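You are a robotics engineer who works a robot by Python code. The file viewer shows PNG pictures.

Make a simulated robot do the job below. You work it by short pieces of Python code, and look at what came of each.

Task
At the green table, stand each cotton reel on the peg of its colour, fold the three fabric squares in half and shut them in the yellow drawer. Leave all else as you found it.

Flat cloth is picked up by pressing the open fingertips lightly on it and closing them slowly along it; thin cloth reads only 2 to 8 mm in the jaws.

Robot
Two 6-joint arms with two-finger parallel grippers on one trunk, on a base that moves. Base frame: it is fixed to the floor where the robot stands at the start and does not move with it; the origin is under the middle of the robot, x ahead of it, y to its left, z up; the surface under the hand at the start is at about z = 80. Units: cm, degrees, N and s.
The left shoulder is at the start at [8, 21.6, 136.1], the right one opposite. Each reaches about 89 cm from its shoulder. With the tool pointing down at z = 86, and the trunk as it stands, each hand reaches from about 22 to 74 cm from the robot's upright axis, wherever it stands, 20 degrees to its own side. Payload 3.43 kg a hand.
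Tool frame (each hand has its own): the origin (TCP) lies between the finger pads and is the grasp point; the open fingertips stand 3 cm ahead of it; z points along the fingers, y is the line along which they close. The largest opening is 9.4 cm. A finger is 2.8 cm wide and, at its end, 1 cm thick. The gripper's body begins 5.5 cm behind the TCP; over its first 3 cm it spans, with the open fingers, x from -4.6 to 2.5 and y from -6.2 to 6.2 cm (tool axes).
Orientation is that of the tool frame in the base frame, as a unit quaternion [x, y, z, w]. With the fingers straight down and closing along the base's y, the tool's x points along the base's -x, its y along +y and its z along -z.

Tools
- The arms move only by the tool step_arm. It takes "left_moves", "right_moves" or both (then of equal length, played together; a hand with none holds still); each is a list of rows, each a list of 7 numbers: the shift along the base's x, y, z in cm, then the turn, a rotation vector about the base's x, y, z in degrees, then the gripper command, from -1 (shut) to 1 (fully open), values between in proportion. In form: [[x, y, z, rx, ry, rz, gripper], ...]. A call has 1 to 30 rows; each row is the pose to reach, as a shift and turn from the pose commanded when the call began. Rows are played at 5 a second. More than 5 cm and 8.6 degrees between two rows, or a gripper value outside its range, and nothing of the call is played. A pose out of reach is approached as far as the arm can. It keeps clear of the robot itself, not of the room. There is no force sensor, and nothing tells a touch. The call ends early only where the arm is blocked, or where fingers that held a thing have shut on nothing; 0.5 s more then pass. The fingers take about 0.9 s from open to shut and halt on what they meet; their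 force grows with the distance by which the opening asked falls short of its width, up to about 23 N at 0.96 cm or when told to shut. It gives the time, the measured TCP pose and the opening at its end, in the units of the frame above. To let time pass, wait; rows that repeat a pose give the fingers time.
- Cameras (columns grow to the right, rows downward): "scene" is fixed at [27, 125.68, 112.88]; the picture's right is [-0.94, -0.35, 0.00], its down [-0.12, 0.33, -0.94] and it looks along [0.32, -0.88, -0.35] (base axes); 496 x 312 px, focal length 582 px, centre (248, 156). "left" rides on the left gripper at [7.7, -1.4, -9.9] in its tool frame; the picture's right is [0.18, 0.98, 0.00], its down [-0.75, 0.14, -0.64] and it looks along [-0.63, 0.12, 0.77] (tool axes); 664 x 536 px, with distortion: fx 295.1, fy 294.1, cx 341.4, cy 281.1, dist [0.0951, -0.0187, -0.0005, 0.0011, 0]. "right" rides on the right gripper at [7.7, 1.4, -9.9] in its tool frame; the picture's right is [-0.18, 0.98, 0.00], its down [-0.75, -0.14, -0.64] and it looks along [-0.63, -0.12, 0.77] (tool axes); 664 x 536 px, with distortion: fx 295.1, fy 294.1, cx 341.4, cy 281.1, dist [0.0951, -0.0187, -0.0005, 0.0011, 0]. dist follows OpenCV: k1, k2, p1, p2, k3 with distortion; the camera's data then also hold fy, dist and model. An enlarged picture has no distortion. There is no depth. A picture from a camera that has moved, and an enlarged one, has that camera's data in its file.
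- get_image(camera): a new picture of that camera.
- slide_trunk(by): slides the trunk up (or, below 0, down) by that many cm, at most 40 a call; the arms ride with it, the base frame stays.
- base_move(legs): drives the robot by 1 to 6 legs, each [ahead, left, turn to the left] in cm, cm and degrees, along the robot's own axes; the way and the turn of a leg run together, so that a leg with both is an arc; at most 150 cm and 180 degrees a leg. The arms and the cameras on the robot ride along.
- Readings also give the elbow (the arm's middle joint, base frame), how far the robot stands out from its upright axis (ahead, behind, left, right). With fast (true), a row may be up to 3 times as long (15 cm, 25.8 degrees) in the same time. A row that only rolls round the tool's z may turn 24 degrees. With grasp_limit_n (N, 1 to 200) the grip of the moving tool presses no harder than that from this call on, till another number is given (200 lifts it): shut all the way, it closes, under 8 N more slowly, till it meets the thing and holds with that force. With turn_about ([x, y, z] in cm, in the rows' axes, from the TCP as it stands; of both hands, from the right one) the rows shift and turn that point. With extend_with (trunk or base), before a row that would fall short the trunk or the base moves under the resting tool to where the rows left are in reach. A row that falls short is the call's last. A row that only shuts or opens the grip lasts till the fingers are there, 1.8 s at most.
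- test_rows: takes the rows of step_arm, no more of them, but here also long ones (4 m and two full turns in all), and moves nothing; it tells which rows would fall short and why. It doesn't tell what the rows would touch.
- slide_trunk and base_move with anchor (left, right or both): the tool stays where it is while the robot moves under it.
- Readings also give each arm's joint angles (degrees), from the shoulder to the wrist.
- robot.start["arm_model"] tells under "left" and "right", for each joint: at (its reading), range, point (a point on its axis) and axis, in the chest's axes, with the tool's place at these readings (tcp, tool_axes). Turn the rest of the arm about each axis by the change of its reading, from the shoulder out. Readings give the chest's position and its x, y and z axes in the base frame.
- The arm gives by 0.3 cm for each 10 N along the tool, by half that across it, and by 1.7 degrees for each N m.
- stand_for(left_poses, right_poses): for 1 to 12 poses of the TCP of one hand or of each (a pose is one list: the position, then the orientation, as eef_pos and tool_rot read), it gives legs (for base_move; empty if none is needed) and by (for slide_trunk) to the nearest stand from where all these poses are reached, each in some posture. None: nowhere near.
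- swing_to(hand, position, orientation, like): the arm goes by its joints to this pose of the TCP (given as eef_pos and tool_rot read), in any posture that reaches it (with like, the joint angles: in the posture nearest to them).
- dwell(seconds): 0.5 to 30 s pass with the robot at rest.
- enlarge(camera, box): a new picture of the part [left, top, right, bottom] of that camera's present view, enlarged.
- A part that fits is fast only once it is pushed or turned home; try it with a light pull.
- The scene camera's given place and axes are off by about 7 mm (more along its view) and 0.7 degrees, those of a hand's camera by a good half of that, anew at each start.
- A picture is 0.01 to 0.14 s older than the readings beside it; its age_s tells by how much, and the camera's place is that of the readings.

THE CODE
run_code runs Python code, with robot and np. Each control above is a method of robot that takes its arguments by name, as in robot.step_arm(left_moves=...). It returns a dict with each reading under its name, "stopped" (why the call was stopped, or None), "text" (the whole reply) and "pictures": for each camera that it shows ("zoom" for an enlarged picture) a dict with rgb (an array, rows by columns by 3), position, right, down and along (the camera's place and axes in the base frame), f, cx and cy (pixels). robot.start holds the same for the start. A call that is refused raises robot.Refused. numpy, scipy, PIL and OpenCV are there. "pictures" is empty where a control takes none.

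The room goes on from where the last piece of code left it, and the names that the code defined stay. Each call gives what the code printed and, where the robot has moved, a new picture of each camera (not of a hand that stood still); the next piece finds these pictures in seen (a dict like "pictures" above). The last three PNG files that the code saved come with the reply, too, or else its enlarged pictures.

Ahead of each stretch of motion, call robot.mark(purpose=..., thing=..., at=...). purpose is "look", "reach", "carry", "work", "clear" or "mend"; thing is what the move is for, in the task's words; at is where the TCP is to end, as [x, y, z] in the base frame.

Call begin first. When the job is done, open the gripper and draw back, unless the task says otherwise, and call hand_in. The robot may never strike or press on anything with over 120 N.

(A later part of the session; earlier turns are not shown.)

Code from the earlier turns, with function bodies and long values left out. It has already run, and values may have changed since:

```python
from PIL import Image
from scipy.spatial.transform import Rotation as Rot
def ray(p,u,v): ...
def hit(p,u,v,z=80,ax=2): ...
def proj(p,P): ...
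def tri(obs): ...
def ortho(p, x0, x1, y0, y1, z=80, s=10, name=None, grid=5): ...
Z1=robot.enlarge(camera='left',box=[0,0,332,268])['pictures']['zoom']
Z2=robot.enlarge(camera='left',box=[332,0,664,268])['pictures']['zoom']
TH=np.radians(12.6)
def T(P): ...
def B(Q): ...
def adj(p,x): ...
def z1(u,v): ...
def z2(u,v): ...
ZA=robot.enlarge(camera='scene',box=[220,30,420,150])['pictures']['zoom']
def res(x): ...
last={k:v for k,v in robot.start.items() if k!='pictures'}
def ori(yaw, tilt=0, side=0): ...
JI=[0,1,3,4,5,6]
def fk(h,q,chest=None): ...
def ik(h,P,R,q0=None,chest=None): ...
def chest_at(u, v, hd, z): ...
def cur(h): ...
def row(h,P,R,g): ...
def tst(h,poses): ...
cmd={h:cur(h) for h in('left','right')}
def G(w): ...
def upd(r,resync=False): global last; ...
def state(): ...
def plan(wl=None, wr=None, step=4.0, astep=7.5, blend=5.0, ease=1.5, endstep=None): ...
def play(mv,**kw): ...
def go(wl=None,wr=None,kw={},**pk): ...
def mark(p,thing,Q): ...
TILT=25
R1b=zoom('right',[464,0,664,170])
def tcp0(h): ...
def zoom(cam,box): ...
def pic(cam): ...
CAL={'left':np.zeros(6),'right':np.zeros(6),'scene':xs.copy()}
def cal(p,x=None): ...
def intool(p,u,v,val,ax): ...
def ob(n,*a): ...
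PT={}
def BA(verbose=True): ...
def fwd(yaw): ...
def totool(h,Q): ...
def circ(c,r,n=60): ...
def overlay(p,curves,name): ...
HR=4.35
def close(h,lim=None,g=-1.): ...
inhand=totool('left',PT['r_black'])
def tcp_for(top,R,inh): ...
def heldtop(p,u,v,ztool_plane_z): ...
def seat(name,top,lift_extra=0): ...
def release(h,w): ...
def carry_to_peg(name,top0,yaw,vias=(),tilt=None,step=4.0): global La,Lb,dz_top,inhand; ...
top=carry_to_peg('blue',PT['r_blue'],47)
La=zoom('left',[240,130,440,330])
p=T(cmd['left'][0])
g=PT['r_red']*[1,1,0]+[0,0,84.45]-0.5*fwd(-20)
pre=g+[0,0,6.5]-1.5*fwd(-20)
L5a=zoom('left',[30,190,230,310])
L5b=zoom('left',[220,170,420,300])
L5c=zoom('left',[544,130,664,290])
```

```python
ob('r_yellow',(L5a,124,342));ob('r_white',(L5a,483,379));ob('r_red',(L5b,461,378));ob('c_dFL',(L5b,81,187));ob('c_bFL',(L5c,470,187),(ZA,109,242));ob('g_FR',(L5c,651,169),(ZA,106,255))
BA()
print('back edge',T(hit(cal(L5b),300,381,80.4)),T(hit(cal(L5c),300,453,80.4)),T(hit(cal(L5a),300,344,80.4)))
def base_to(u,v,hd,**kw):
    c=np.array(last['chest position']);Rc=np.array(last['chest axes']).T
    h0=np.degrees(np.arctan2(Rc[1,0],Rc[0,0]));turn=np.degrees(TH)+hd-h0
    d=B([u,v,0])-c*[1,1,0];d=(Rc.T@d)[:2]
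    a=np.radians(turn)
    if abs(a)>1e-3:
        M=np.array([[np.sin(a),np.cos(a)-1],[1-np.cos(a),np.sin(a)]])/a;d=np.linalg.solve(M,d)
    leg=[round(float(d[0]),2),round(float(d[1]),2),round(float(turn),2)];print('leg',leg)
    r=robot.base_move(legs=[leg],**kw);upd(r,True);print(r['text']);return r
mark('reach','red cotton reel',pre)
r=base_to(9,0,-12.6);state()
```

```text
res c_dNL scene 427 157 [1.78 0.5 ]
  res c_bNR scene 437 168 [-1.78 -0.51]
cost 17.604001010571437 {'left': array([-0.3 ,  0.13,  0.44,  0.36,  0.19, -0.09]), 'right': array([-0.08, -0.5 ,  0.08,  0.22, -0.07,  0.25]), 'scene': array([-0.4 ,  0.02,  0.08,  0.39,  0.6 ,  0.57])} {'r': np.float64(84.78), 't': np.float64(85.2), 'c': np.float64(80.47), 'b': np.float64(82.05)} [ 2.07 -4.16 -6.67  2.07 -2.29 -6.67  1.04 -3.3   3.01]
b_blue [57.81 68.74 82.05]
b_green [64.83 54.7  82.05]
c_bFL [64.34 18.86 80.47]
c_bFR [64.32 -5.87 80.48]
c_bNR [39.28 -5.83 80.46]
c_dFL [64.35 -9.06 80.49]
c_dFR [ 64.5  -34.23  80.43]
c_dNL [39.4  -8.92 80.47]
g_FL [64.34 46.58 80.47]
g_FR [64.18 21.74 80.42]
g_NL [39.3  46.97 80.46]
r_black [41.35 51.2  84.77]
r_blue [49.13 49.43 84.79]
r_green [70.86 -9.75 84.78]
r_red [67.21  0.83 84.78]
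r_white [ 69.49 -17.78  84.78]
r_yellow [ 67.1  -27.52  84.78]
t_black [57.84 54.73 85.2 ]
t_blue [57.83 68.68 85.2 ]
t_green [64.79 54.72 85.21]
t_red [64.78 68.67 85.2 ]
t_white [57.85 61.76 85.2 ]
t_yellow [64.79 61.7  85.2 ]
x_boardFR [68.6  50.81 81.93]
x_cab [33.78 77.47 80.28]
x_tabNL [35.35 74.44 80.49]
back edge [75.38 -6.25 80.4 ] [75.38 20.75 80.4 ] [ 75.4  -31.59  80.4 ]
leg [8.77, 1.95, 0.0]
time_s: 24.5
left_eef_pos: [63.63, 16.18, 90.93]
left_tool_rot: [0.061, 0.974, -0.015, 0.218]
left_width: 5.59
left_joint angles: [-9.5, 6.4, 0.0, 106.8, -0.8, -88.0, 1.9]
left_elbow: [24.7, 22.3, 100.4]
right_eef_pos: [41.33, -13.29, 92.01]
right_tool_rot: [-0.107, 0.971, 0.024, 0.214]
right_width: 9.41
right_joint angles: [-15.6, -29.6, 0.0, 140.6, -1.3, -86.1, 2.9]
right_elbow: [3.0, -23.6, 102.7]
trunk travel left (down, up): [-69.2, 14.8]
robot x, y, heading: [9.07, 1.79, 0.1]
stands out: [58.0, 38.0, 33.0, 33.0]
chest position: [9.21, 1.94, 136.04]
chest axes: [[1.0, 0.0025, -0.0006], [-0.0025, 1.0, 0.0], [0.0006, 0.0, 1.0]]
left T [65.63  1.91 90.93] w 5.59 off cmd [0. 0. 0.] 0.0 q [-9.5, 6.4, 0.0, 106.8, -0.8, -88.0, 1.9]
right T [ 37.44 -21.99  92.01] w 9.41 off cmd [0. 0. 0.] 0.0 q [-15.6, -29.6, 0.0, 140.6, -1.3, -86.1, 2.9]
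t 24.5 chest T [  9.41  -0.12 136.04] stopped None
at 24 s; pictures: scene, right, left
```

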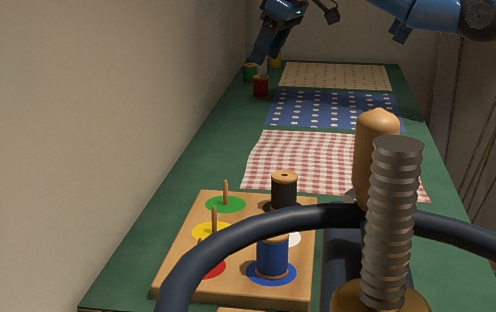

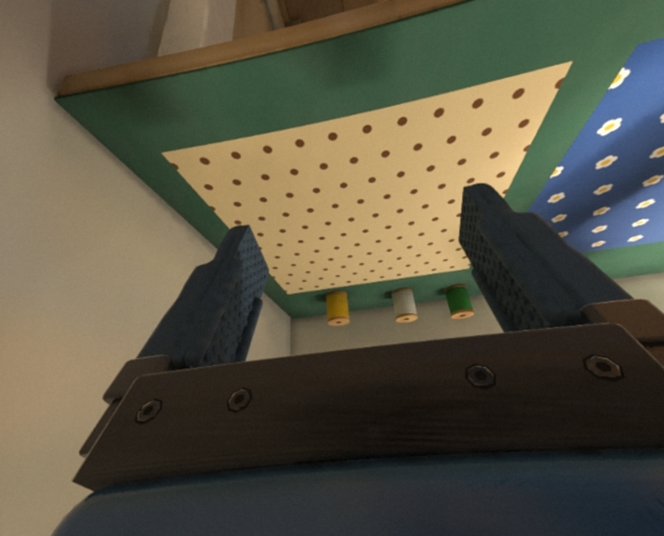

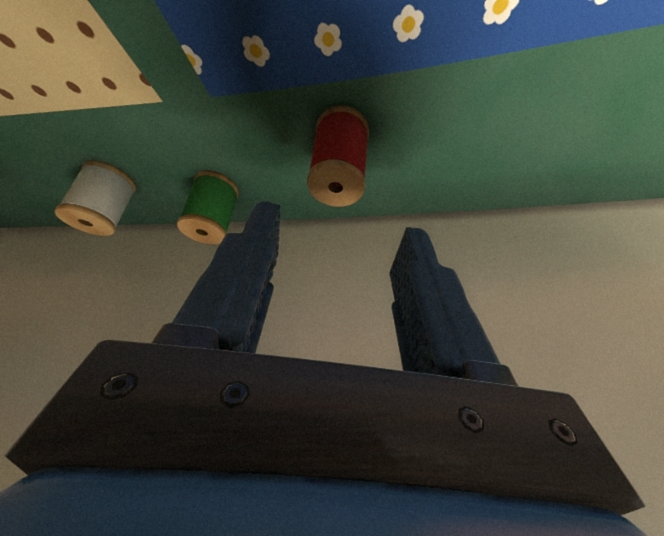

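```python
L6=pic('left');R6=pic('right')
L6a=zoom('left',[40,70,380,260]);R6a=zoom('right',[140,40,660,340])
for p,nm,ks in((L6a,'a.png',('r_red','r_green','r_white')),(R6a,'b.png',('r_yellow','r_green','r_white'))):
    overlay(p,[circ(PT[k],.42) for k in ks]+[PT[k][None] for k in PT if k[0]=='c'],nm)
    print([(k,proj(cal(p),B(PT[k]))[0]) for k in list(ks)+[k for k in PT if k[0]=='c']])
```

```text
[('r_red', array([573.62, 306.69])), ('r_green', array([302.56, 399.14])), ('r_white', array([ 82.62, 384.58])), ('c_bFR', array([332.91, 129.94])), ('c_bNR', array([1966.35, 3073.3 ])), ('c_dFL', array([234.02, 144.46])), ('c_dFR', array([-348.43,  225.32])), ('c_dNL', array([2618.08, 3486.29])), ('c_bFL', array([1449.15,  -18.48]))]
[('r_yellow', array([259.34, 417.74])), ('r_green', array([424.32, 407.16])), ('r_white', array([350.8 , 412.78])), ('c_bFR', array([466.51, 340.12])), ('c_bNR', array([633.33,  70.47])), ('c_dFL', array([433.04, 345.18])), ('c_dFR', array([190.81, 379.88])), ('c_dNL', array([554.43,  89.96])), ('c_bFL', array([749.94, 299.55]))]
at 24 s; pictures: a.png, b.png
```

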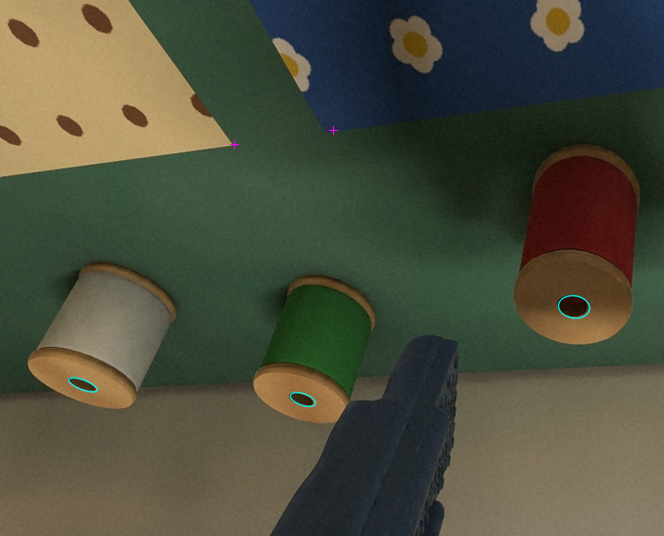

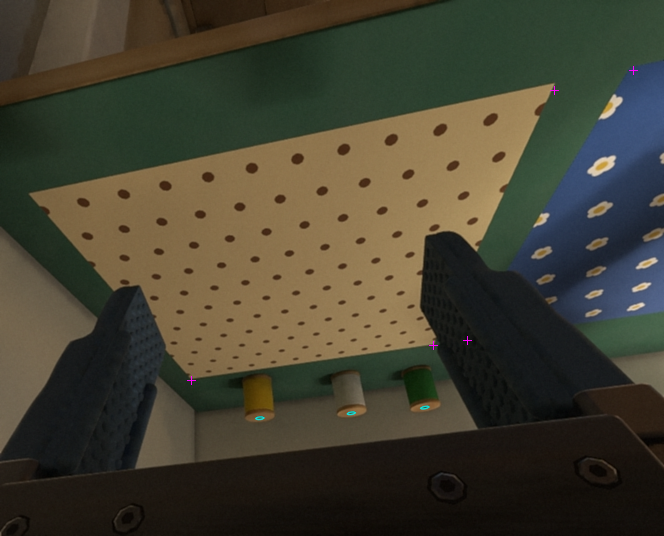

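```python
ob('r_red',(L6a,573,307));ob('r_green',(L6a,302,399));ob('r_white',(L6a,83,385));ob('c_dFL',(L6a,234,145));ob('c_bFR',(L6a,331,131))
ob('c_dNL',(R6a,555,83));ob('c_dFR',(R6a,190,378));ob('c_dNR',(R6a,29,193));ob('c_bNR',(R6a,632,66))
BA(False);print(CAL)
def gpos(name,yaw): return PT['r_'+name]*[1,1,0]+[0,0,84.5]-0.5*fwd(yaw)
g=gpos('red',-20);mark('reach','red cotton reel',g)
go([(g+[0,0,2.5]-0.3*fwd(-20),ori(-20,TILT),None),(g,ori(-20,TILT),None)],step=3,blend=2);print(totool('left',PT['r_red']))
top=carry_to_peg('red',PT['r_red'],48,vias=[((64,34,93),ori(16,TILT),None)],step=4.5)
```

```text
{'left': array([-0.28,  0.14,  0.6 ,  0.37,  0.2 , -0.08]), 'right': array([-0.2 , -0.48,  0.2 ,  0.21,  0.07,  0.39]), 'scene': array([-0.43,  0.13, -0.06,  0.42,  0.54,  0.59])}
[-0.55 -0.    0.16]
width 3.02
left T [64.32 68.41 91.3 ] w 3.02 off cmd [-0.1   0.06  0.  ] 0.23 q [61.8, 36.1, 0.0, 62.3, 0.5, -73.1, -1.5]
right T [ 37.37 -21.97  92.02] w 9.41 off cmd [-0.07  0.02  0.01] 0.0 q [-15.6, -29.7, 0.0, 140.6, -1.3, -86.1, 2.9]
t 31.7 chest T [  9.34  -0.1  136.04] stopped None
top [64.74 68.79 91.39] peg [64.84 68.73 85.03] [[319.97 375.93]] [[312.47 323.52]]
at 32 s; pictures: scene, left, a.png, b.png
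```

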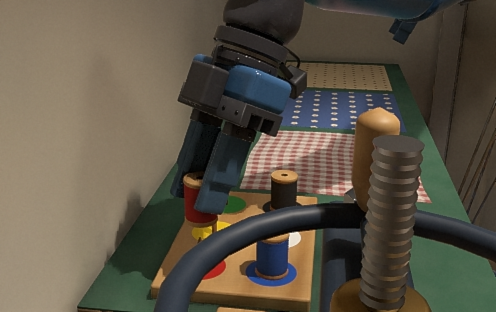

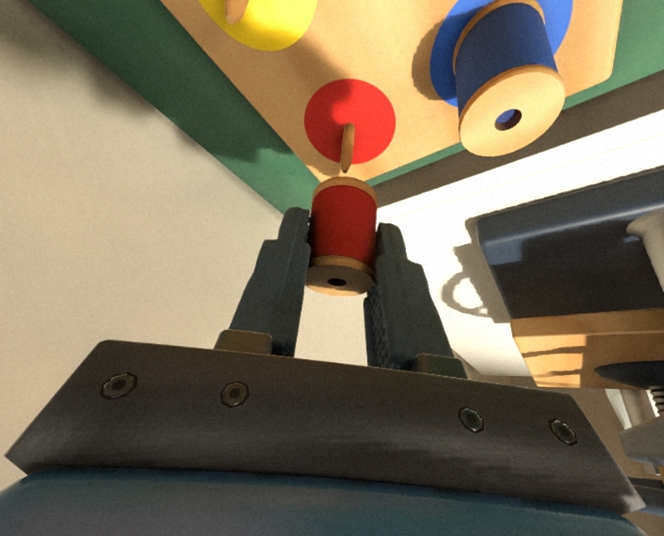

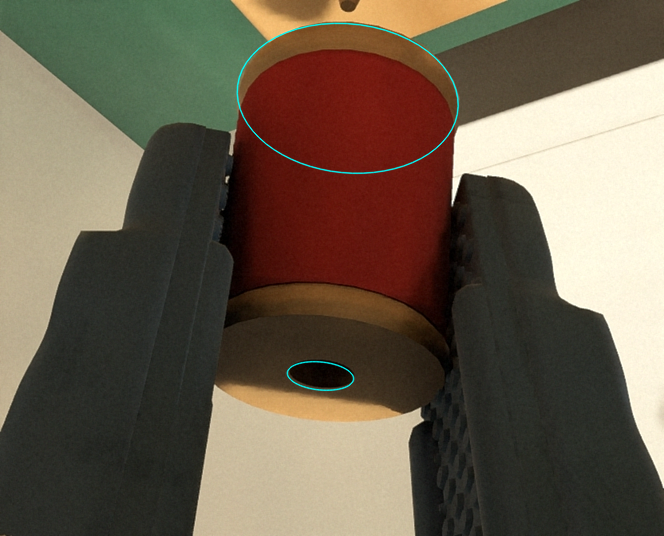

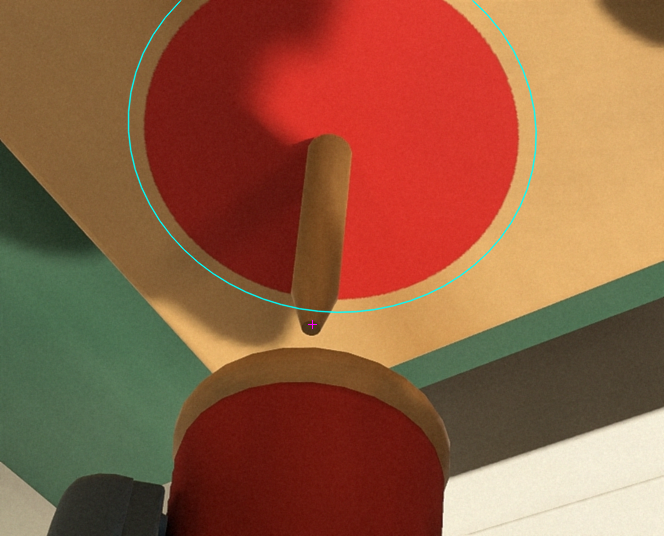

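```python
def seat(name,top):
    p=T(cmd['left'][0]);R=cmd['left'][1];peg=PT['t_'+name]
    d=peg-top;d[2]=84.5+1.62-p[2]
    mark('carry',name+' cotton reel',p+d)
    go([(p+[d[0],d[1],-1.0],R,None),(p+d,R,None)],step=1.3,blend=.5,ease=1.0)
    state()
    z=zoom('left',[240,130,440,330]);Image.fromarray(z['rgb']).save('seat.png')
    p,R=cur('left');return np.linalg.norm(p-cmd['left'][0])
def next_reel(prev,pyaw,name,yaw):
    p=T(cmd['left'][0])
    mark('clear',prev+' cotton reel',p+[0,0,5]-1.5*fwd(pyaw));release('left',5.4)
    g=gpos(name,yaw);mark('reach',name+' cotton reel',g)
    go([(p+[0,0,6]-1.5*fwd(pyaw),ori(pyaw,TILT),None),((63,(p[1]+g[1])/2,92.5),ori((pyaw+yaw)/2,TILT),None),(g+[0,0,6.5]-1.5*fwd(yaw),ori(yaw,TILT),None),(g,ori(yaw,TILT),None)],blend=[3,12,3.5],step=4.7)
    state();print(totool('left',PT['r_'+name]))
    z=zoom('left',[240,170,440,330]);overlay(z,[circ(PT['r_'+name],1.6),circ(PT['r_'+name],.42)],'a.png')
e=seat('red',top);assert e<.3
next_reel('red',48,'green',-15)
```

```text
left T [64.47 68.32 86.17] w 3.02 off cmd [-0.06  0.04  0.05] 0.23 q [61.6, 36.7, 0.0, 51.8, 0.5, -63.4, -1.5]
right T [ 37.38 -21.96  92.03] w 9.41 off cmd [-0.06  0.02  0.02] 0.0 q [-15.6, -29.6, 0.0, 140.6, -1.3, -86.1, 2.9]
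t 33.1 chest T [  9.34  -0.09 136.04] stopped None
left T [70.37 -9.75 84.58] w 5.42 off cmd [-0.11 -0.04  0.08] 0.34 q [-21.2, 20.8, 0.0, 75.2, -8.3, -72.5, 19.4]
right T [ 37.37 -21.97  92.03] w 9.41 off cmd [-0.07  0.02  0.02] 0.0 q [-15.6, -29.6, 0.0, 140.6, -1.3, -86.1, 2.9]
t 38.6 chest T [  9.32  -0.11 136.04] stopped None
[-0.55  0.07  0.23]
at 39 s; pictures: scene, left, seat.png, a.png
```

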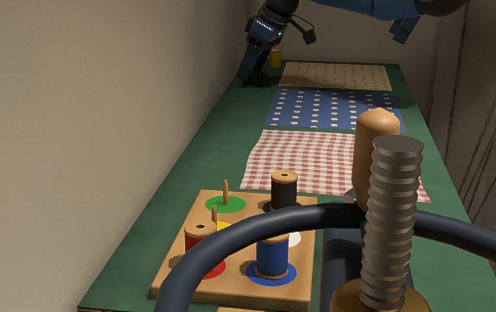

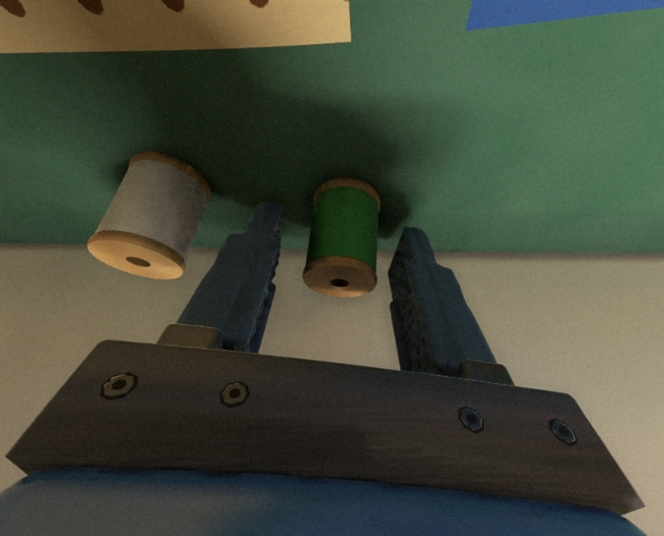

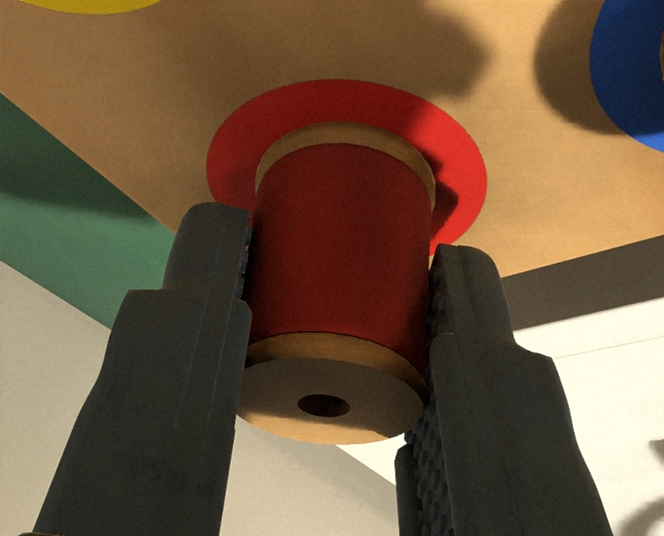

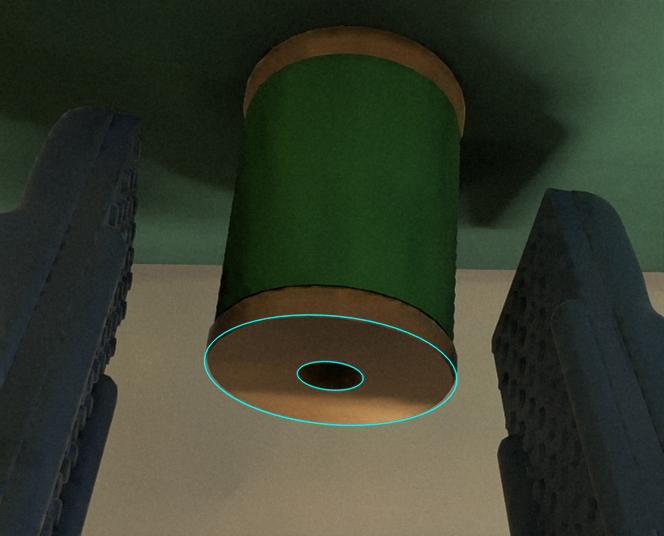

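```python
top=carry_to_peg('green',PT['r_green'],38,vias=[((65,22,93),ori(10,TILT),None)],step=4.5)
```

```text
width 3.14
left T [64.29 54.52 91.44] w 3.14 off cmd [-0.06  0.07  0.07] 0.22 q [52.5, 19.2, 0.0, 90.1, 0.9, -84.4, -2.1]
right T [ 37.37 -21.98  92.03] w 9.41 off cmd [-0.07  0.01  0.02] 0.0 q [-15.6, -29.6, 0.0, 140.6, -1.3, -86.1, 2.9]
t 44.5 chest T [  9.33  -0.11 136.04] stopped None
top [64.79 54.84 91.46] peg [64.85 54.78 85.04] [[319.06 373.33]] [[314.31 320.73]]
at 44 s; pictures: scene, left, a.png, b.png
```

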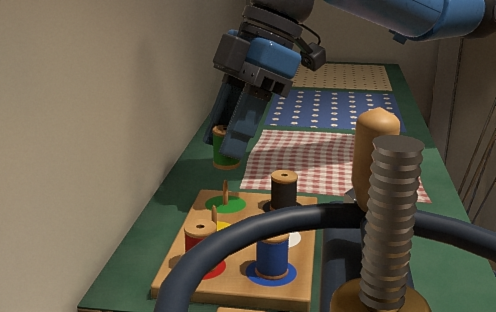

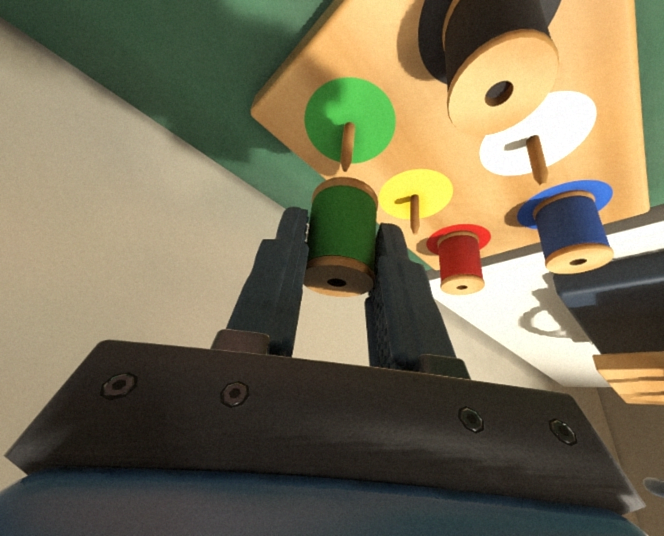

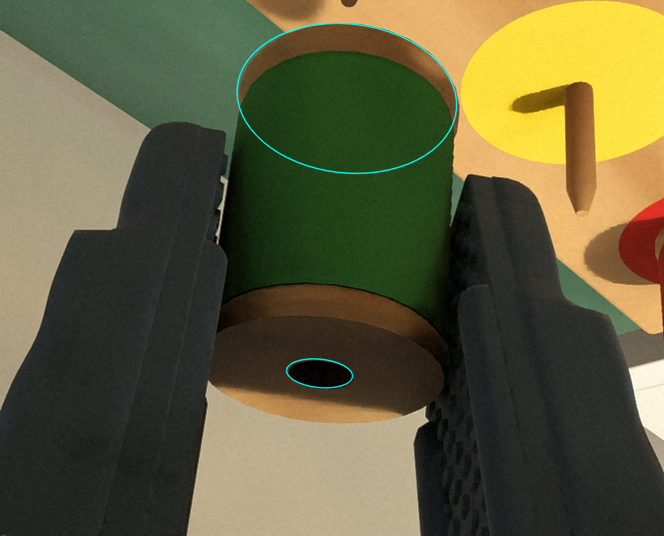

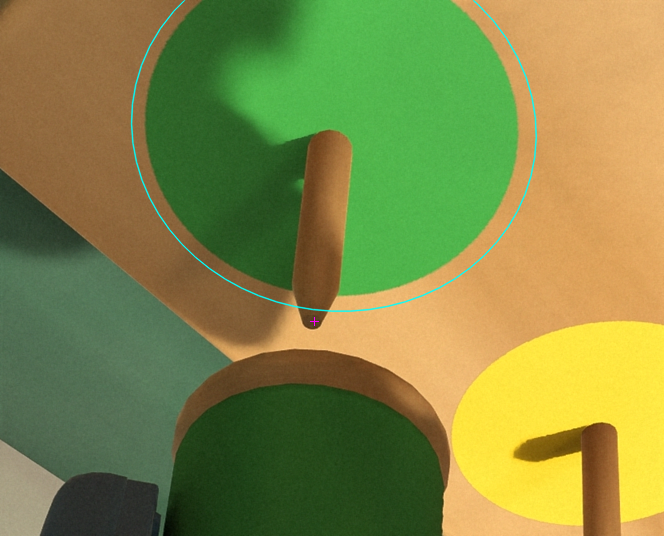

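```python
e=seat('green',top);assert e<.3
next_reel('green',38,'white',-27)
```

```text
left T [64.37 54.42 86.15] w 3.14 off cmd [-0.04  0.04  0.03] 0.22 q [52.3, 17.9, 0.0, 82.4, 0.9, -75.4, -2.1]
right T [ 37.38 -21.96  92.03] w 9.41 off cmd [-0.06  0.02  0.02] 0.0 q [-15.6, -29.6, 0.0, 140.6, -1.3, -86.1, 2.9]
t 45.9 chest T [  9.34  -0.09 136.04] stopped None
left T [ 69.04 -17.61  84.56] w 5.35 off cmd [-0.11  0.02  0.06] 0.37 q [-27.3, 26.8, 0.0, 66.0, -5.6, -68.7, 13.5]
right T [ 37.38 -21.97  92.03] w 9.41 off cmd [-0.06  0.01  0.02] 0.0 q [-15.6, -29.6, 0.0, 140.6, -1.3, -86.1, 2.9]
t 51.0 chest T [  9.33  -0.1  136.04] stopped None
[-0.56  0.03  0.21]
at 51 s; pictures: scene, left, seat.png, a.png
```

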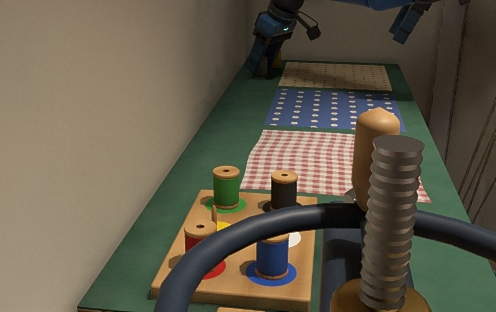

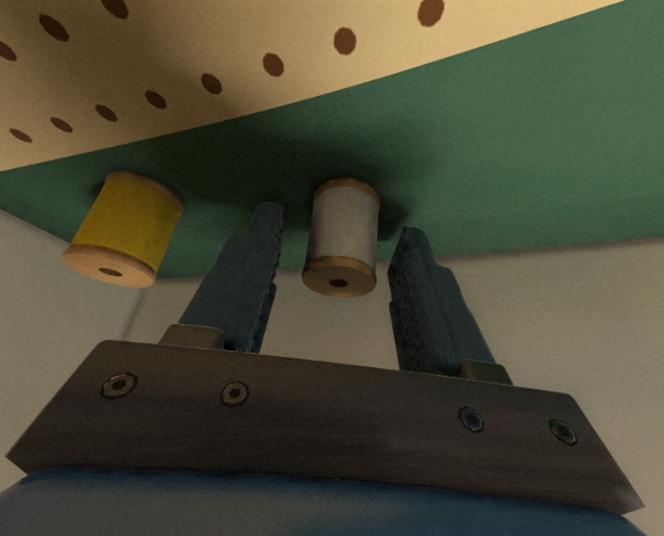

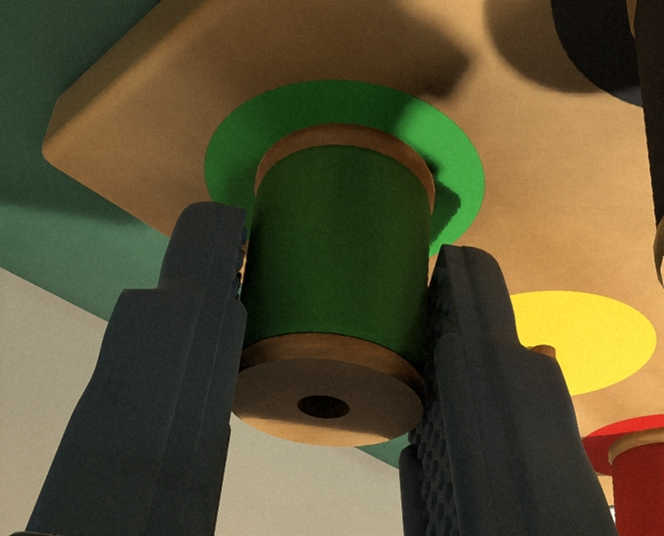

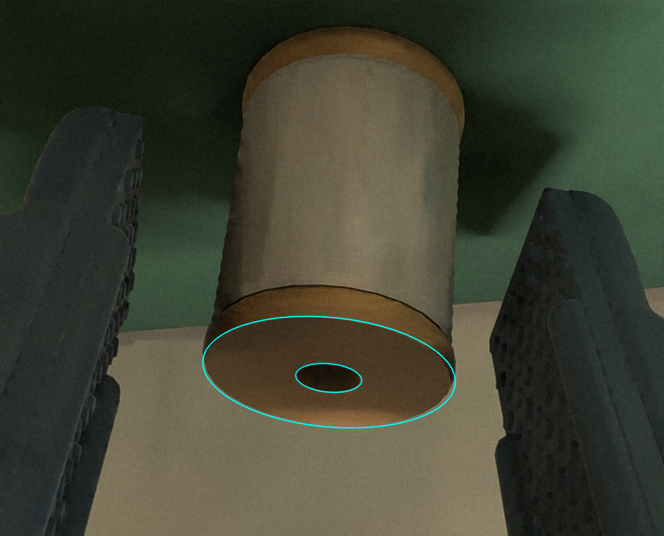

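```python
top=carry_to_peg('white',PT['r_white'],47,vias=[((62,25,95),ori(12,TILT),None)],step=4.7)
```

```text
width 3.05
left T [57.39 61.45 91.33] w 3.05 off cmd [-0.06  0.04 -0.  ] 0.31 q [62.8, 19.1, 0.0, 90.0, 1.3, -84.2, -3.4]
right T [ 37.37 -21.97  92.03] w 9.41 off cmd [-0.07  0.02  0.02] 0.0 q [-15.6, -29.7, 0.0, 140.6, -1.3, -86.1, 2.9]
t 57.2 chest T [  9.33  -0.1  136.04] stopped None
top [57.84 61.86 91.37] peg [57.9  61.82 85.03] [[320.32 375.28]] [[314.84 327.16]]
at 57 s; pictures: scene, left, a.png, b.png
```

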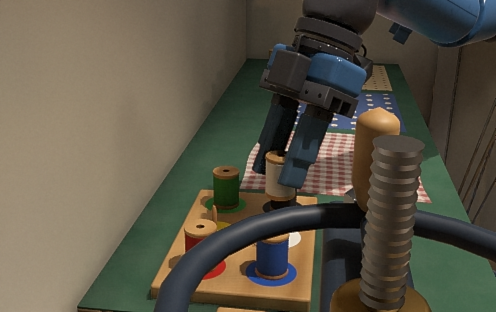

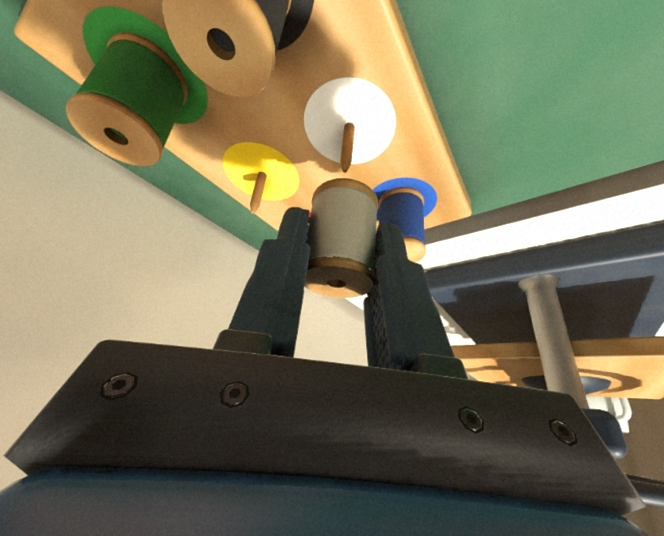

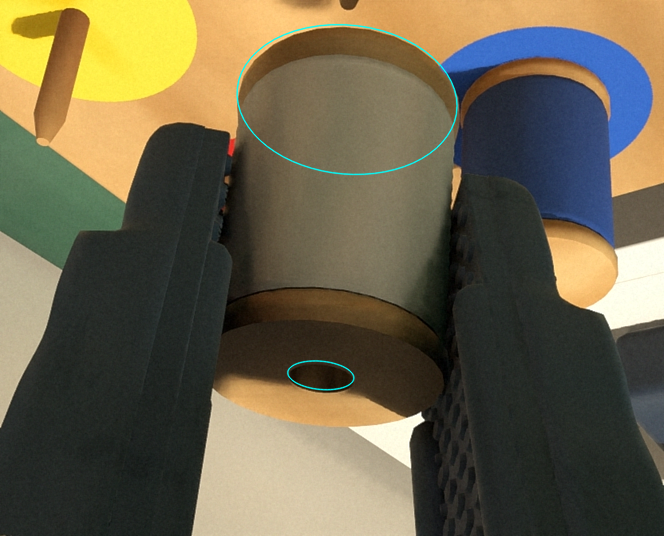

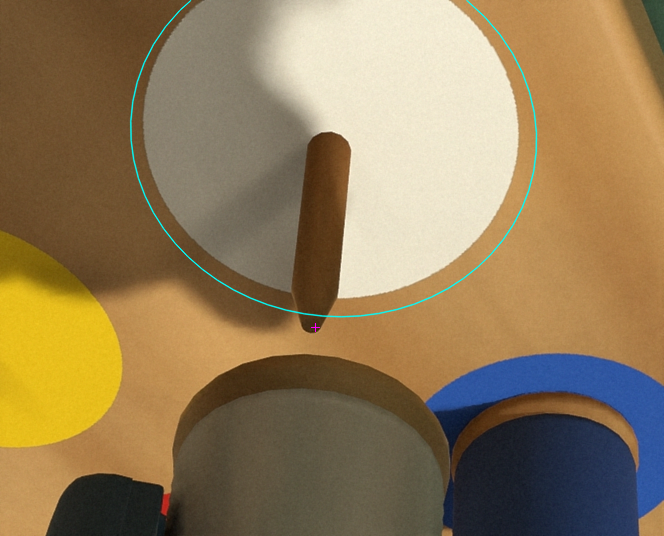

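```python
e=seat('white',top);assert e<.3
next_reel('white',47,'yellow',-40)
```

```text
left T [57.44 61.37 86.14] w 3.05 off cmd [-0.07 -0.01  0.02] 0.42 q [62.7, 17.9, 0.0, 82.5, 1.3, -75.5, -3.6]
right T [ 37.38 -21.96  92.03] w 9.41 off cmd [-0.06  0.02  0.02] 0.0 q [-15.6, -29.6, 0.0, 140.6, -1.3, -86.1, 2.9]
t 58.7 chest T [  9.35  -0.08 136.04] stopped None
left T [ 66.65 -27.32  84.58] w 5.45 off cmd [-0.16 -0.04  0.08] 0.16 q [-34.5, 36.8, 0.0, 48.9, -3.4, -61.1, 8.2]
right T [ 37.37 -21.98  92.03] w 9.41 off cmd [-0.07  0.01  0.02] 0.0 q [-15.6, -29.6, 0.0, 140.6, -1.3, -86.1, 2.9]
t 64.8 chest T [  9.33  -0.12 136.04] stopped None
[-0.55  0.14  0.23]
at 65 s; pictures: scene, left, seat.png, a.png
```

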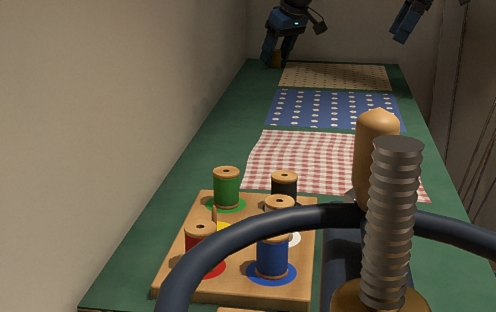

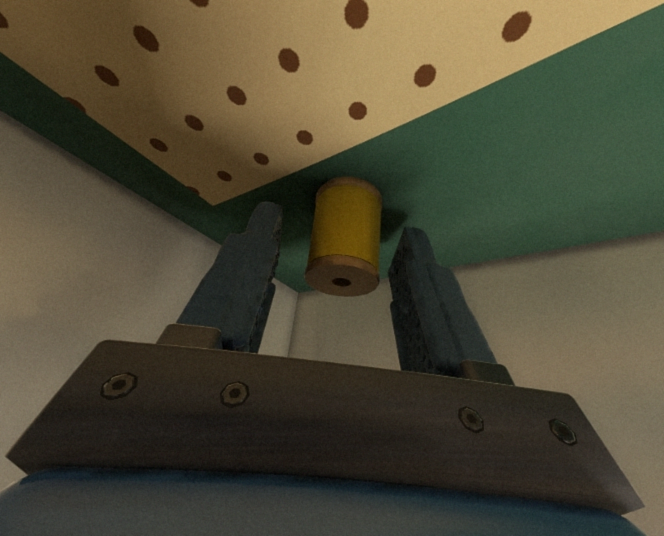

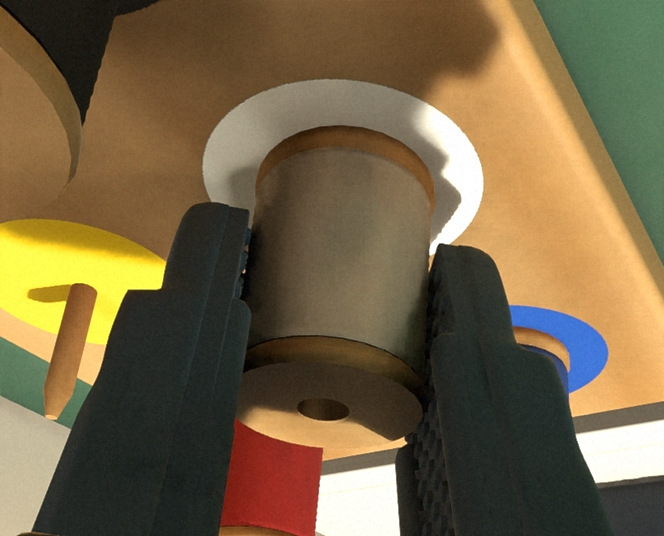

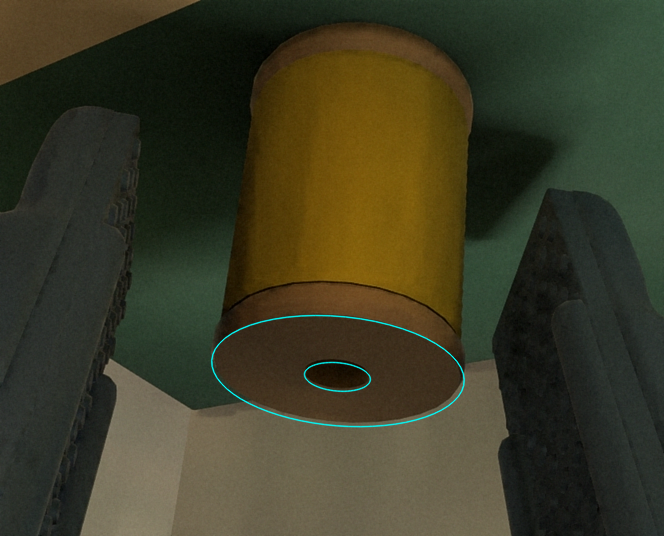

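```python
top0=T(hit(cal(zoom('left',[240,170,440,330])),338,374,PT['r_yellow'][2]));print(top0,PT['r_yellow'])
top=carry_to_peg('yellow',top0,44,vias=[((63,22,95),ori(5,TILT),None)],step=4.8)
```

```text
[ 67.12 -27.54  84.6 ] [ 67.19 -27.59  84.6 ]
width 3.07
left T [64.36 61.49 91.44] w 3.07 off cmd [-0.09  0.06  0.08] 0.28 q [57.4, 27.0, 0.0, 78.0, 0.5, -80.1, -1.2]
right T [ 37.37 -21.98  92.03] w 9.41 off cmd [-0.07  0.01  0.02] 0.0 q [-15.6, -29.6, 0.0, 140.6, -1.3, -86.1, 2.9]
t 71.4 chest T [  9.33  -0.12 136.04] stopped None
top [64.77 61.81 91.46] peg [64.85 61.75 85.03] [[320.99 370.98]] [[315.58 316.28]]
at 71 s; pictures: scene, left, a.png, b.png
```

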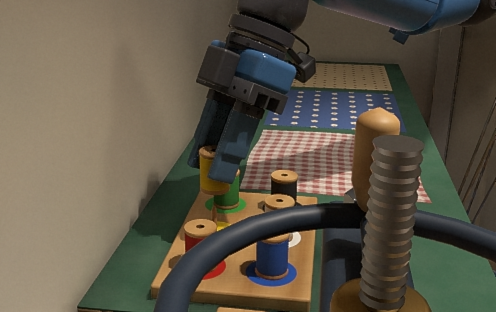

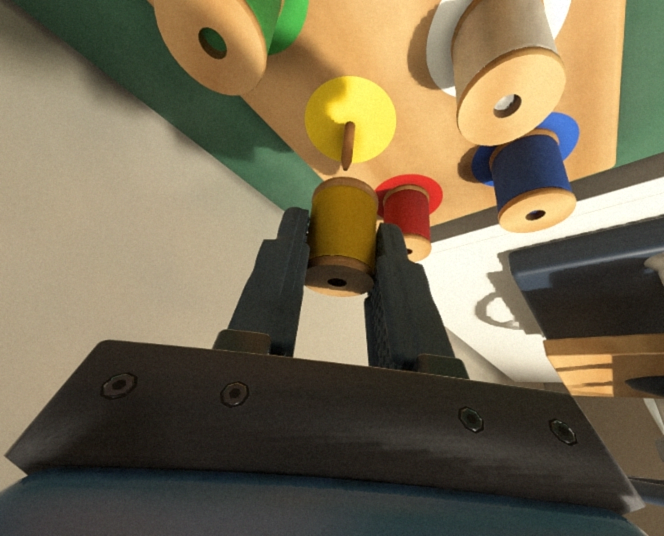

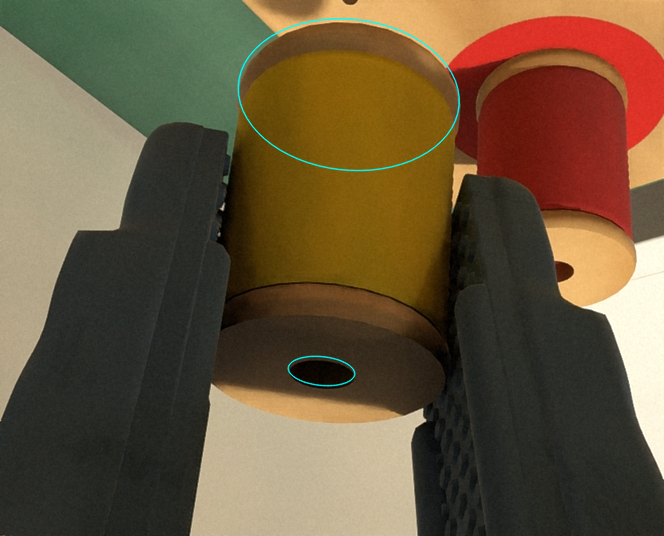

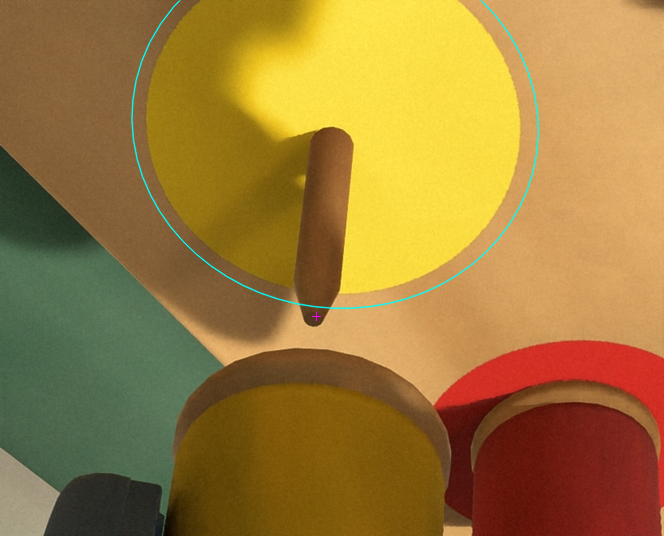

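```python
e=seat('yellow',top);assert e<.3
p=T(cmd['left'][0]);mark('clear','yellow cotton reel',p+[0,0,5]-1.5*fwd(44));release('left',5.2)
cZ1,cZ2,cRb=cal(Z1),cal(Z2),cal(R1b)
print('edge wood',T(hit(cZ1,330,295,80.1)),T(hit(cZ1,330,321,80.35)))
for u in (35,35.5,36,36.5,37):
    f=lambda p,a,b:(lambda o,d:T(o)+T(d)*(u-T(o)[0])/T(d)[0])(*ray(p,a,b))
    print(u,'front low right',f(cRb,226,167),'low left',f(cZ2,288,247),'handle foot',f(cZ1,455,288),f(cZ1,35,300))
print(T(cZ1['position']),T(cRb['position']))
for u in (32,32.5,33,33.5,34):
    f=lambda p,a,b:(lambda o,d:T(o)+T(d)*(u-T(o)[0])/T(d)[0])(*ray(p,a,b))
    print(u,'bar',f(cZ1,380,173),f(cZ1,0,189),'dia',np.linalg.norm(f(cZ1,380,173)-T(cZ1['position']))*47/626/np.hypot(1,np.hypot(297,390)/626))
```

```text
left T [64.48 61.39 86.16] w 3.07 off cmd [-0.06  0.02  0.04] 0.28 q [57.3, 26.3, 0.0, 69.6, 0.5, -71.0, -1.1]
right T [ 37.38 -21.96  92.03] w 9.41 off cmd [-0.06  0.02  0.02] 0.0 q [-15.6, -29.6, 0.0, 140.6, -1.3, -86.1, 2.9]
t 72.9 chest T [  9.34  -0.08 136.04] stopped None
edge wood [34.97 25.86 80.1 ] [35.4  25.8  80.35]
35 front low right [35.   -6.67 71.27] low left [35.   38.8  77.92] handle foot [35.   28.33 79.8 ] [35.   19.33 79.64]
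35.5 front low right [35.5  -6.27 70.53] low left [35.5  39.56 75.88] handle foot [35.5 27.7 78. ] [35.5  17.5  77.82]
36 front low right [36.   -5.87 69.79] low left [36.   40.32 73.84] handle foot [36.   27.06 76.21] [36.   15.67 76.01]
36.5 front low right [36.5  -5.47 69.05] low left [36.5  41.08 71.79] handle foot [36.5  26.43 74.42] [36.5  13.84 74.19]
37 front low right [37.   -5.07 68.31] low left [37.   41.84 69.75] handle foot [37.   25.8  72.62] [37.   12.02 72.38]
[31.24 33.08 93.29] [ 17.14 -20.95  97.7 ]
32 bar [32.   30.57 87.25] [32.   27.4  87.33] dia 0.3890909684763672
32.5 bar [32.5  28.92 83.29] [32.5  23.67 83.42] dia 0.6445878484605533
33 bar [33.   27.27 79.33] [33.   19.94 79.5 ] dia 0.9000847284447387
33.5 bar [33.5  25.62 75.36] [33.5  16.21 75.59] dia 1.1555816084289243
34 bar [34.   23.97 71.4 ] [34.   12.48 71.67] dia 1.4110784884131102
at 74 s; pictures: scene, left, seat.png
```

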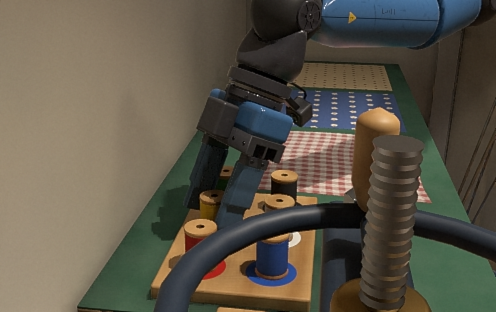

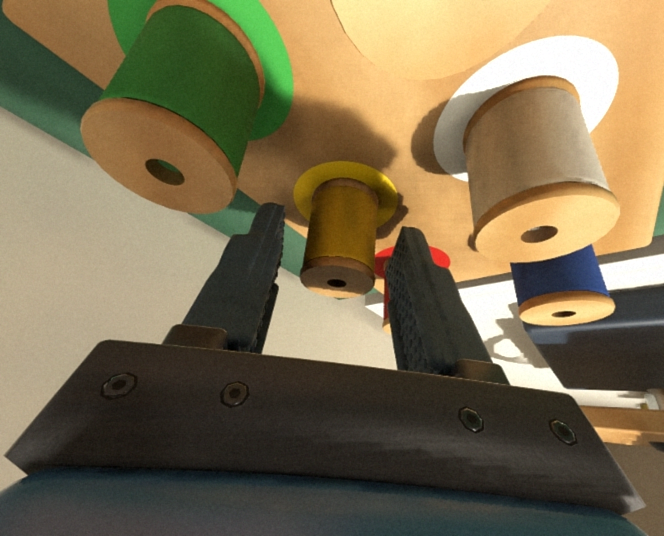

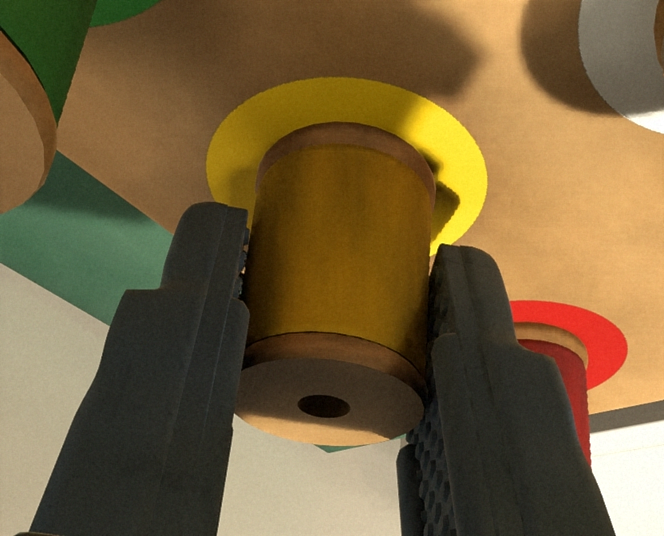

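```python
def mapto(stand,P,R):
    cp,cR=chest_at(*stand);c=np.array(last['chest position']);Rc=np.array(last['chest axes']).T
    M=Rot.from_matrix(Rc@cR.T);return c+M.apply(B(P)-cp),M*R
def tsts(stand,wl=None,wr=None,n=400):
    mv={}
    for h,w in(('left',wl),('right',wr)):
        if w: mv[h+'_moves']=[row(h,*mapto(stand,P,R),G(o)) for P,R,o in w]
    return robot.test_rows(**mv)['text'][:n]
def iks(stand,h,w,q0):
    ch=chest_at(*stand);out=[]
    for P,R,o in w:
        q0,e=ik(h,B(P),R,q0,ch);out.append((q0.round(0)[JI],round(e,2)))
    return out
BAR=np.array([33.9,18.6,72.3])
def hori(a): return ori(-90,0,a)
def hpose(u,a,v=21.5,past=1.5):
    R=hori(a);z=T(R.apply([0,0,1]));return np.array([u,v,BAR[2]])+z*(past-3),R,1.2
print(T(hori(40).apply([0,0,1])),T(hori(40).apply([1,0,0])))
for stand in((-7,18.6,0,136),(-7,18.6,0,132),(-7,14,0,132)):
  for uend,a in((12,10),(10,10),(10,0),(8,0)):
    w=[((40,45,90),ori(0,20),3),((30,28,86),ori(-90,0,20),3),hpose(33.9,40),hpose(25,25),hpose(uend,a)]
    print(stand,uend,a,tsts(stand,w,n=150))
print(iks((-7,18.6,0,132),'left',w,[20,0,0,100,0,-90,0]))
```

```text
[ 0.64 -0.   -0.77] [0. 1. 0.]
(-7, 18.6, 0, 136) 12 10 left hand would fall short: row 5 (row 5: the arm would meet the robot's body; short by 4.5 cm and 5.0 degrees; no clear posture reaches the last pose
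(-7, 18.6, 0, 136) 10 10 left hand would fall short: row 5 (row 5: the arm would meet the robot's body; short by 7.2 cm and 9.0 degrees; no clear posture reaches the last pose
(-7, 18.6, 0, 136) 10 0 left hand would fall short: row 5 (row 5: the arm would meet the robot's body; short by 2.1 cm and 4.0 degrees; no clear posture reaches the last pose
(-7, 18.6, 0, 136) 8 0 left hand would fall short: row 5 (row 5: the arm would meet the robot's body; short by 6.1 cm and 11.0 degrees; no clear posture reaches the last pos
(-7, 18.6, 0, 132) 12 10 left hand would fall short: row 5 (row 5: the arm would meet the robot's body; short by 4.5 cm and 5.0 degrees; no clear posture reaches the last pose
(-7, 18.6, 0, 132) 10 10 left hand would fall short: row 5 (row 5: the arm would meet the robot's body; short by 7.2 cm and 9.0 degrees; no clear posture reaches the last pose
(-7, 18.6, 0, 132) 10 0 left hand would fall short: row 5 (row 5: the arm would meet the robot's body; short by 2.1 cm and 4.0 degrees; no clear posture reaches the last pose
(-7, 18.6, 0, 132) 8 0 left hand would fall short: row 5 (row 5: the arm would meet the robot's body; short by 6.1 cm and 11.0 degrees; no clear posture reaches the last pos
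(-7, 14, 0, 132) 12 10 left hand would fall short: row 5 (row 5: the arm would meet the robot's body; short by 0.4 cm and 0.0 degrees; no clear posture reaches the last pose
(-7, 14, 0, 132) 10 10 left hand would fall short: row 5 (row 5: the arm would meet the robot's body; short by 3.5 cm and 4.0 degrees; no clear posture reaches the last pose
(-7, 14, 0, 132) 10 0 every row is in reach
(-7, 14, 0, 132) 8 0 left hand would fall short: row 5 (row 5: the arm would meet the robot's body; short by 0.9 cm and 1.0 degrees; no clear posture reaches the last pose
[(array([   9.,   -0.,  122.,    3., -102.,   -7.]), 0.0), (array([-29., -14., 128., -10., -96., -64.]), 0.0), (array([-45., -13.,  98., -32., -58., -34.]), 0.0), (array([-52., -18., 107., -20., -74., -35.]), 0.0), (array([-69., -25., 116.,   0., -91., -21.]), 0.0)]
at 74 s; pictures: scene
```

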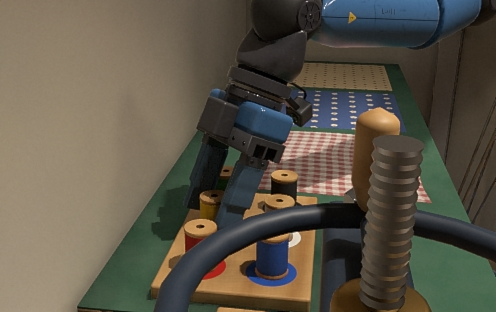

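```python
def two(u,vc,z,lean=0,tl=0,tr=0,o=1,sep=17,yr=-90):
    return ((u,vc+sep/2,z),ori(-90,tl,lean),o),((u,vc-sep/2,z),ori(yr,tr,lean if yr<0 else -lean),o)
def tst2(stand,seq,n=330):
    return tsts(stand,[s[0] for s in seq],[s[1] for s in seq],n)
for stand in ((-7,15,0,130),(-7,15,0,133)):
  for yr in(-90,90):
    for name,vc in(('blue',6.5),('ging',34.2)):
        seq=[(((48,vc+20,88),ori(-30,10),5),((48,vc-20,88),ori(yr/3,10),5)),two(52,vc,88,yr=yr),two(52,vc,83.3,yr=yr),two(50,vc,95,15,yr=yr),two(38,(vc+18.6)/2,94,25,yr=yr),two(30,18.6,88,20,yr=yr),two(27,18.6,80,15,yr=yr),two(20,18.6,73.3,10,yr=yr)]
        print(stand,yr,name,tst2(stand,seq))
stand=(-7,4,-15,130);vc=-21.6
seq=[(((48,vc+20,88),ori(-30,10),5),((48,vc-10,88),ori(-30,10),5)),two(52,vc,88),two(52,vc,83.3),two(50,vc,95,15)]
print(tst2(stand,seq))
for uend,a in((11,0),(10.5,0),(11,5),(12,5)):
    w=[((40,45,90),ori(0,20),3),((30,28,86),ori(-90,0,20),3),hpose(33.9,40,22.8),hpose(25,25,22.8),hpose(uend,a,22.8)]
    print(uend,a,tsts((-7,15,0,130),w,n=150))
```

```text
(-7, 15, 0, 130) -90 blue every row is in reach
(-7, 15, 0, 130) -90 ging every row is in reach
(-7, 15, 0, 130) 90 blue every row is in reach
(-7, 15, 0, 130) 90 ging every row is in reach
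(-7, 15, 0, 133) -90 blue every row is in reach
(-7, 15, 0, 133) -90 ging every row is in reach
(-7, 15, 0, 133) 90 blue every row is in reach
(-7, 15, 0, 133) 90 ging every row is in reach
every row is in reach
11 0 every row is in reach
10.5 0 every row is in reach
11 5 every row is in reach
12 5 every row is in reach
at 74 s; pictures: scene
```

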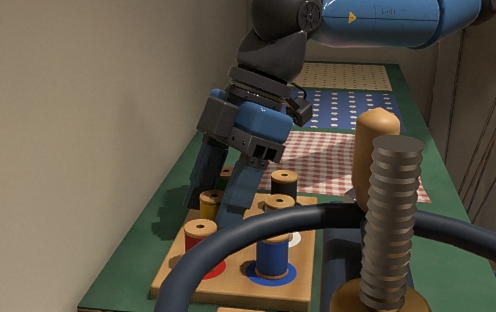

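```python
STA=(-7,15,0,132)
Pn,Rn=mapto(STA,(24,23,86.5),hori(28));Pn=T(Pn);print(Pn)
p=T(cmd['left'][0]);mark('reach','yellow drawer',(24,23,86.5))
wl=[(p+[0,0,6.5]-1.5*fwd(44),ori(44,TILT),None),((52,30,92.5),ori(-30,18,16),None),(Pn,Rn,3.0)]
go(wl,blend=[3,12],step=4.6,astep=8.2);state()
```

```text
[41.33  1.03 90.54]
Traceback (most recent call last):
  File "code39", line 6, in <module>
    go(wl,blend=[3,12],step=4.6,astep=8.2);state()
    ~~^^^^^^^^^^^^^^^^^^^^^^^^^^^^^^^^^^^^
  File "code9", line 55, in go
    assert 'every row is in reach' in t,t
           ^^^^^^^^^^^^^^^^^^^^^^^^^^^^
AssertionError: left hand would fall short: row 11, 12, 13, 14, 15, 16, 17, 18, 19, 20, 21 (row 11: the arm would meet the robot's body; short by 0.4 cm and 1.0 degrees; another posture of the arm reaches the last pose; with extend_with the robot looks for a place from which the rows are in reach)
at 74 s; pictures: scene
```

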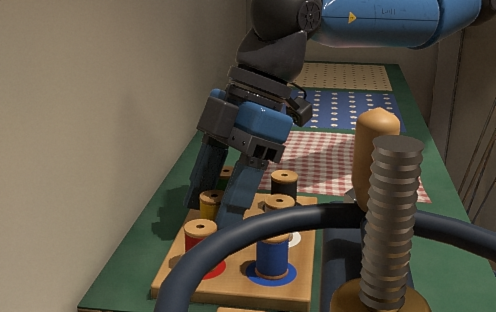

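```python
for via in (((58,22,92),ori(-35,15,14)),((60,18,92),ori(-40,15,12))):
    wl=[(p+[0,0,6.5]-1.5*fwd(44),ori(44,TILT),None),(*via,None),(Pn,Rn,3.0)]
    mv=plan(wl,blend=[3,14],step=4.6,astep=8.2);t=robot.test_rows(**mv)['text'];print(len(mv['left_moves']),t)
    if 'every row' in t: play(mv);state();break
```

```text
21 every row is in reach
left T [41.2   0.99 90.62] w 3.0 off cmd [-0.13 -0.04  0.08] 0.34 q [-46.1, -25.3, 0.0, 134.6, -20.1, -89.2, -47.3]
right T [ 37.37 -21.98  92.03] w 9.41 off cmd [-0.06  0.    0.02] 0.0 q [-15.6, -29.6, 0.0, 140.6, -1.3, -86.1, 2.9]
t 78.5 chest T [  9.34  -0.12 136.04] stopped None
at 79 s; pictures: scene, left
```

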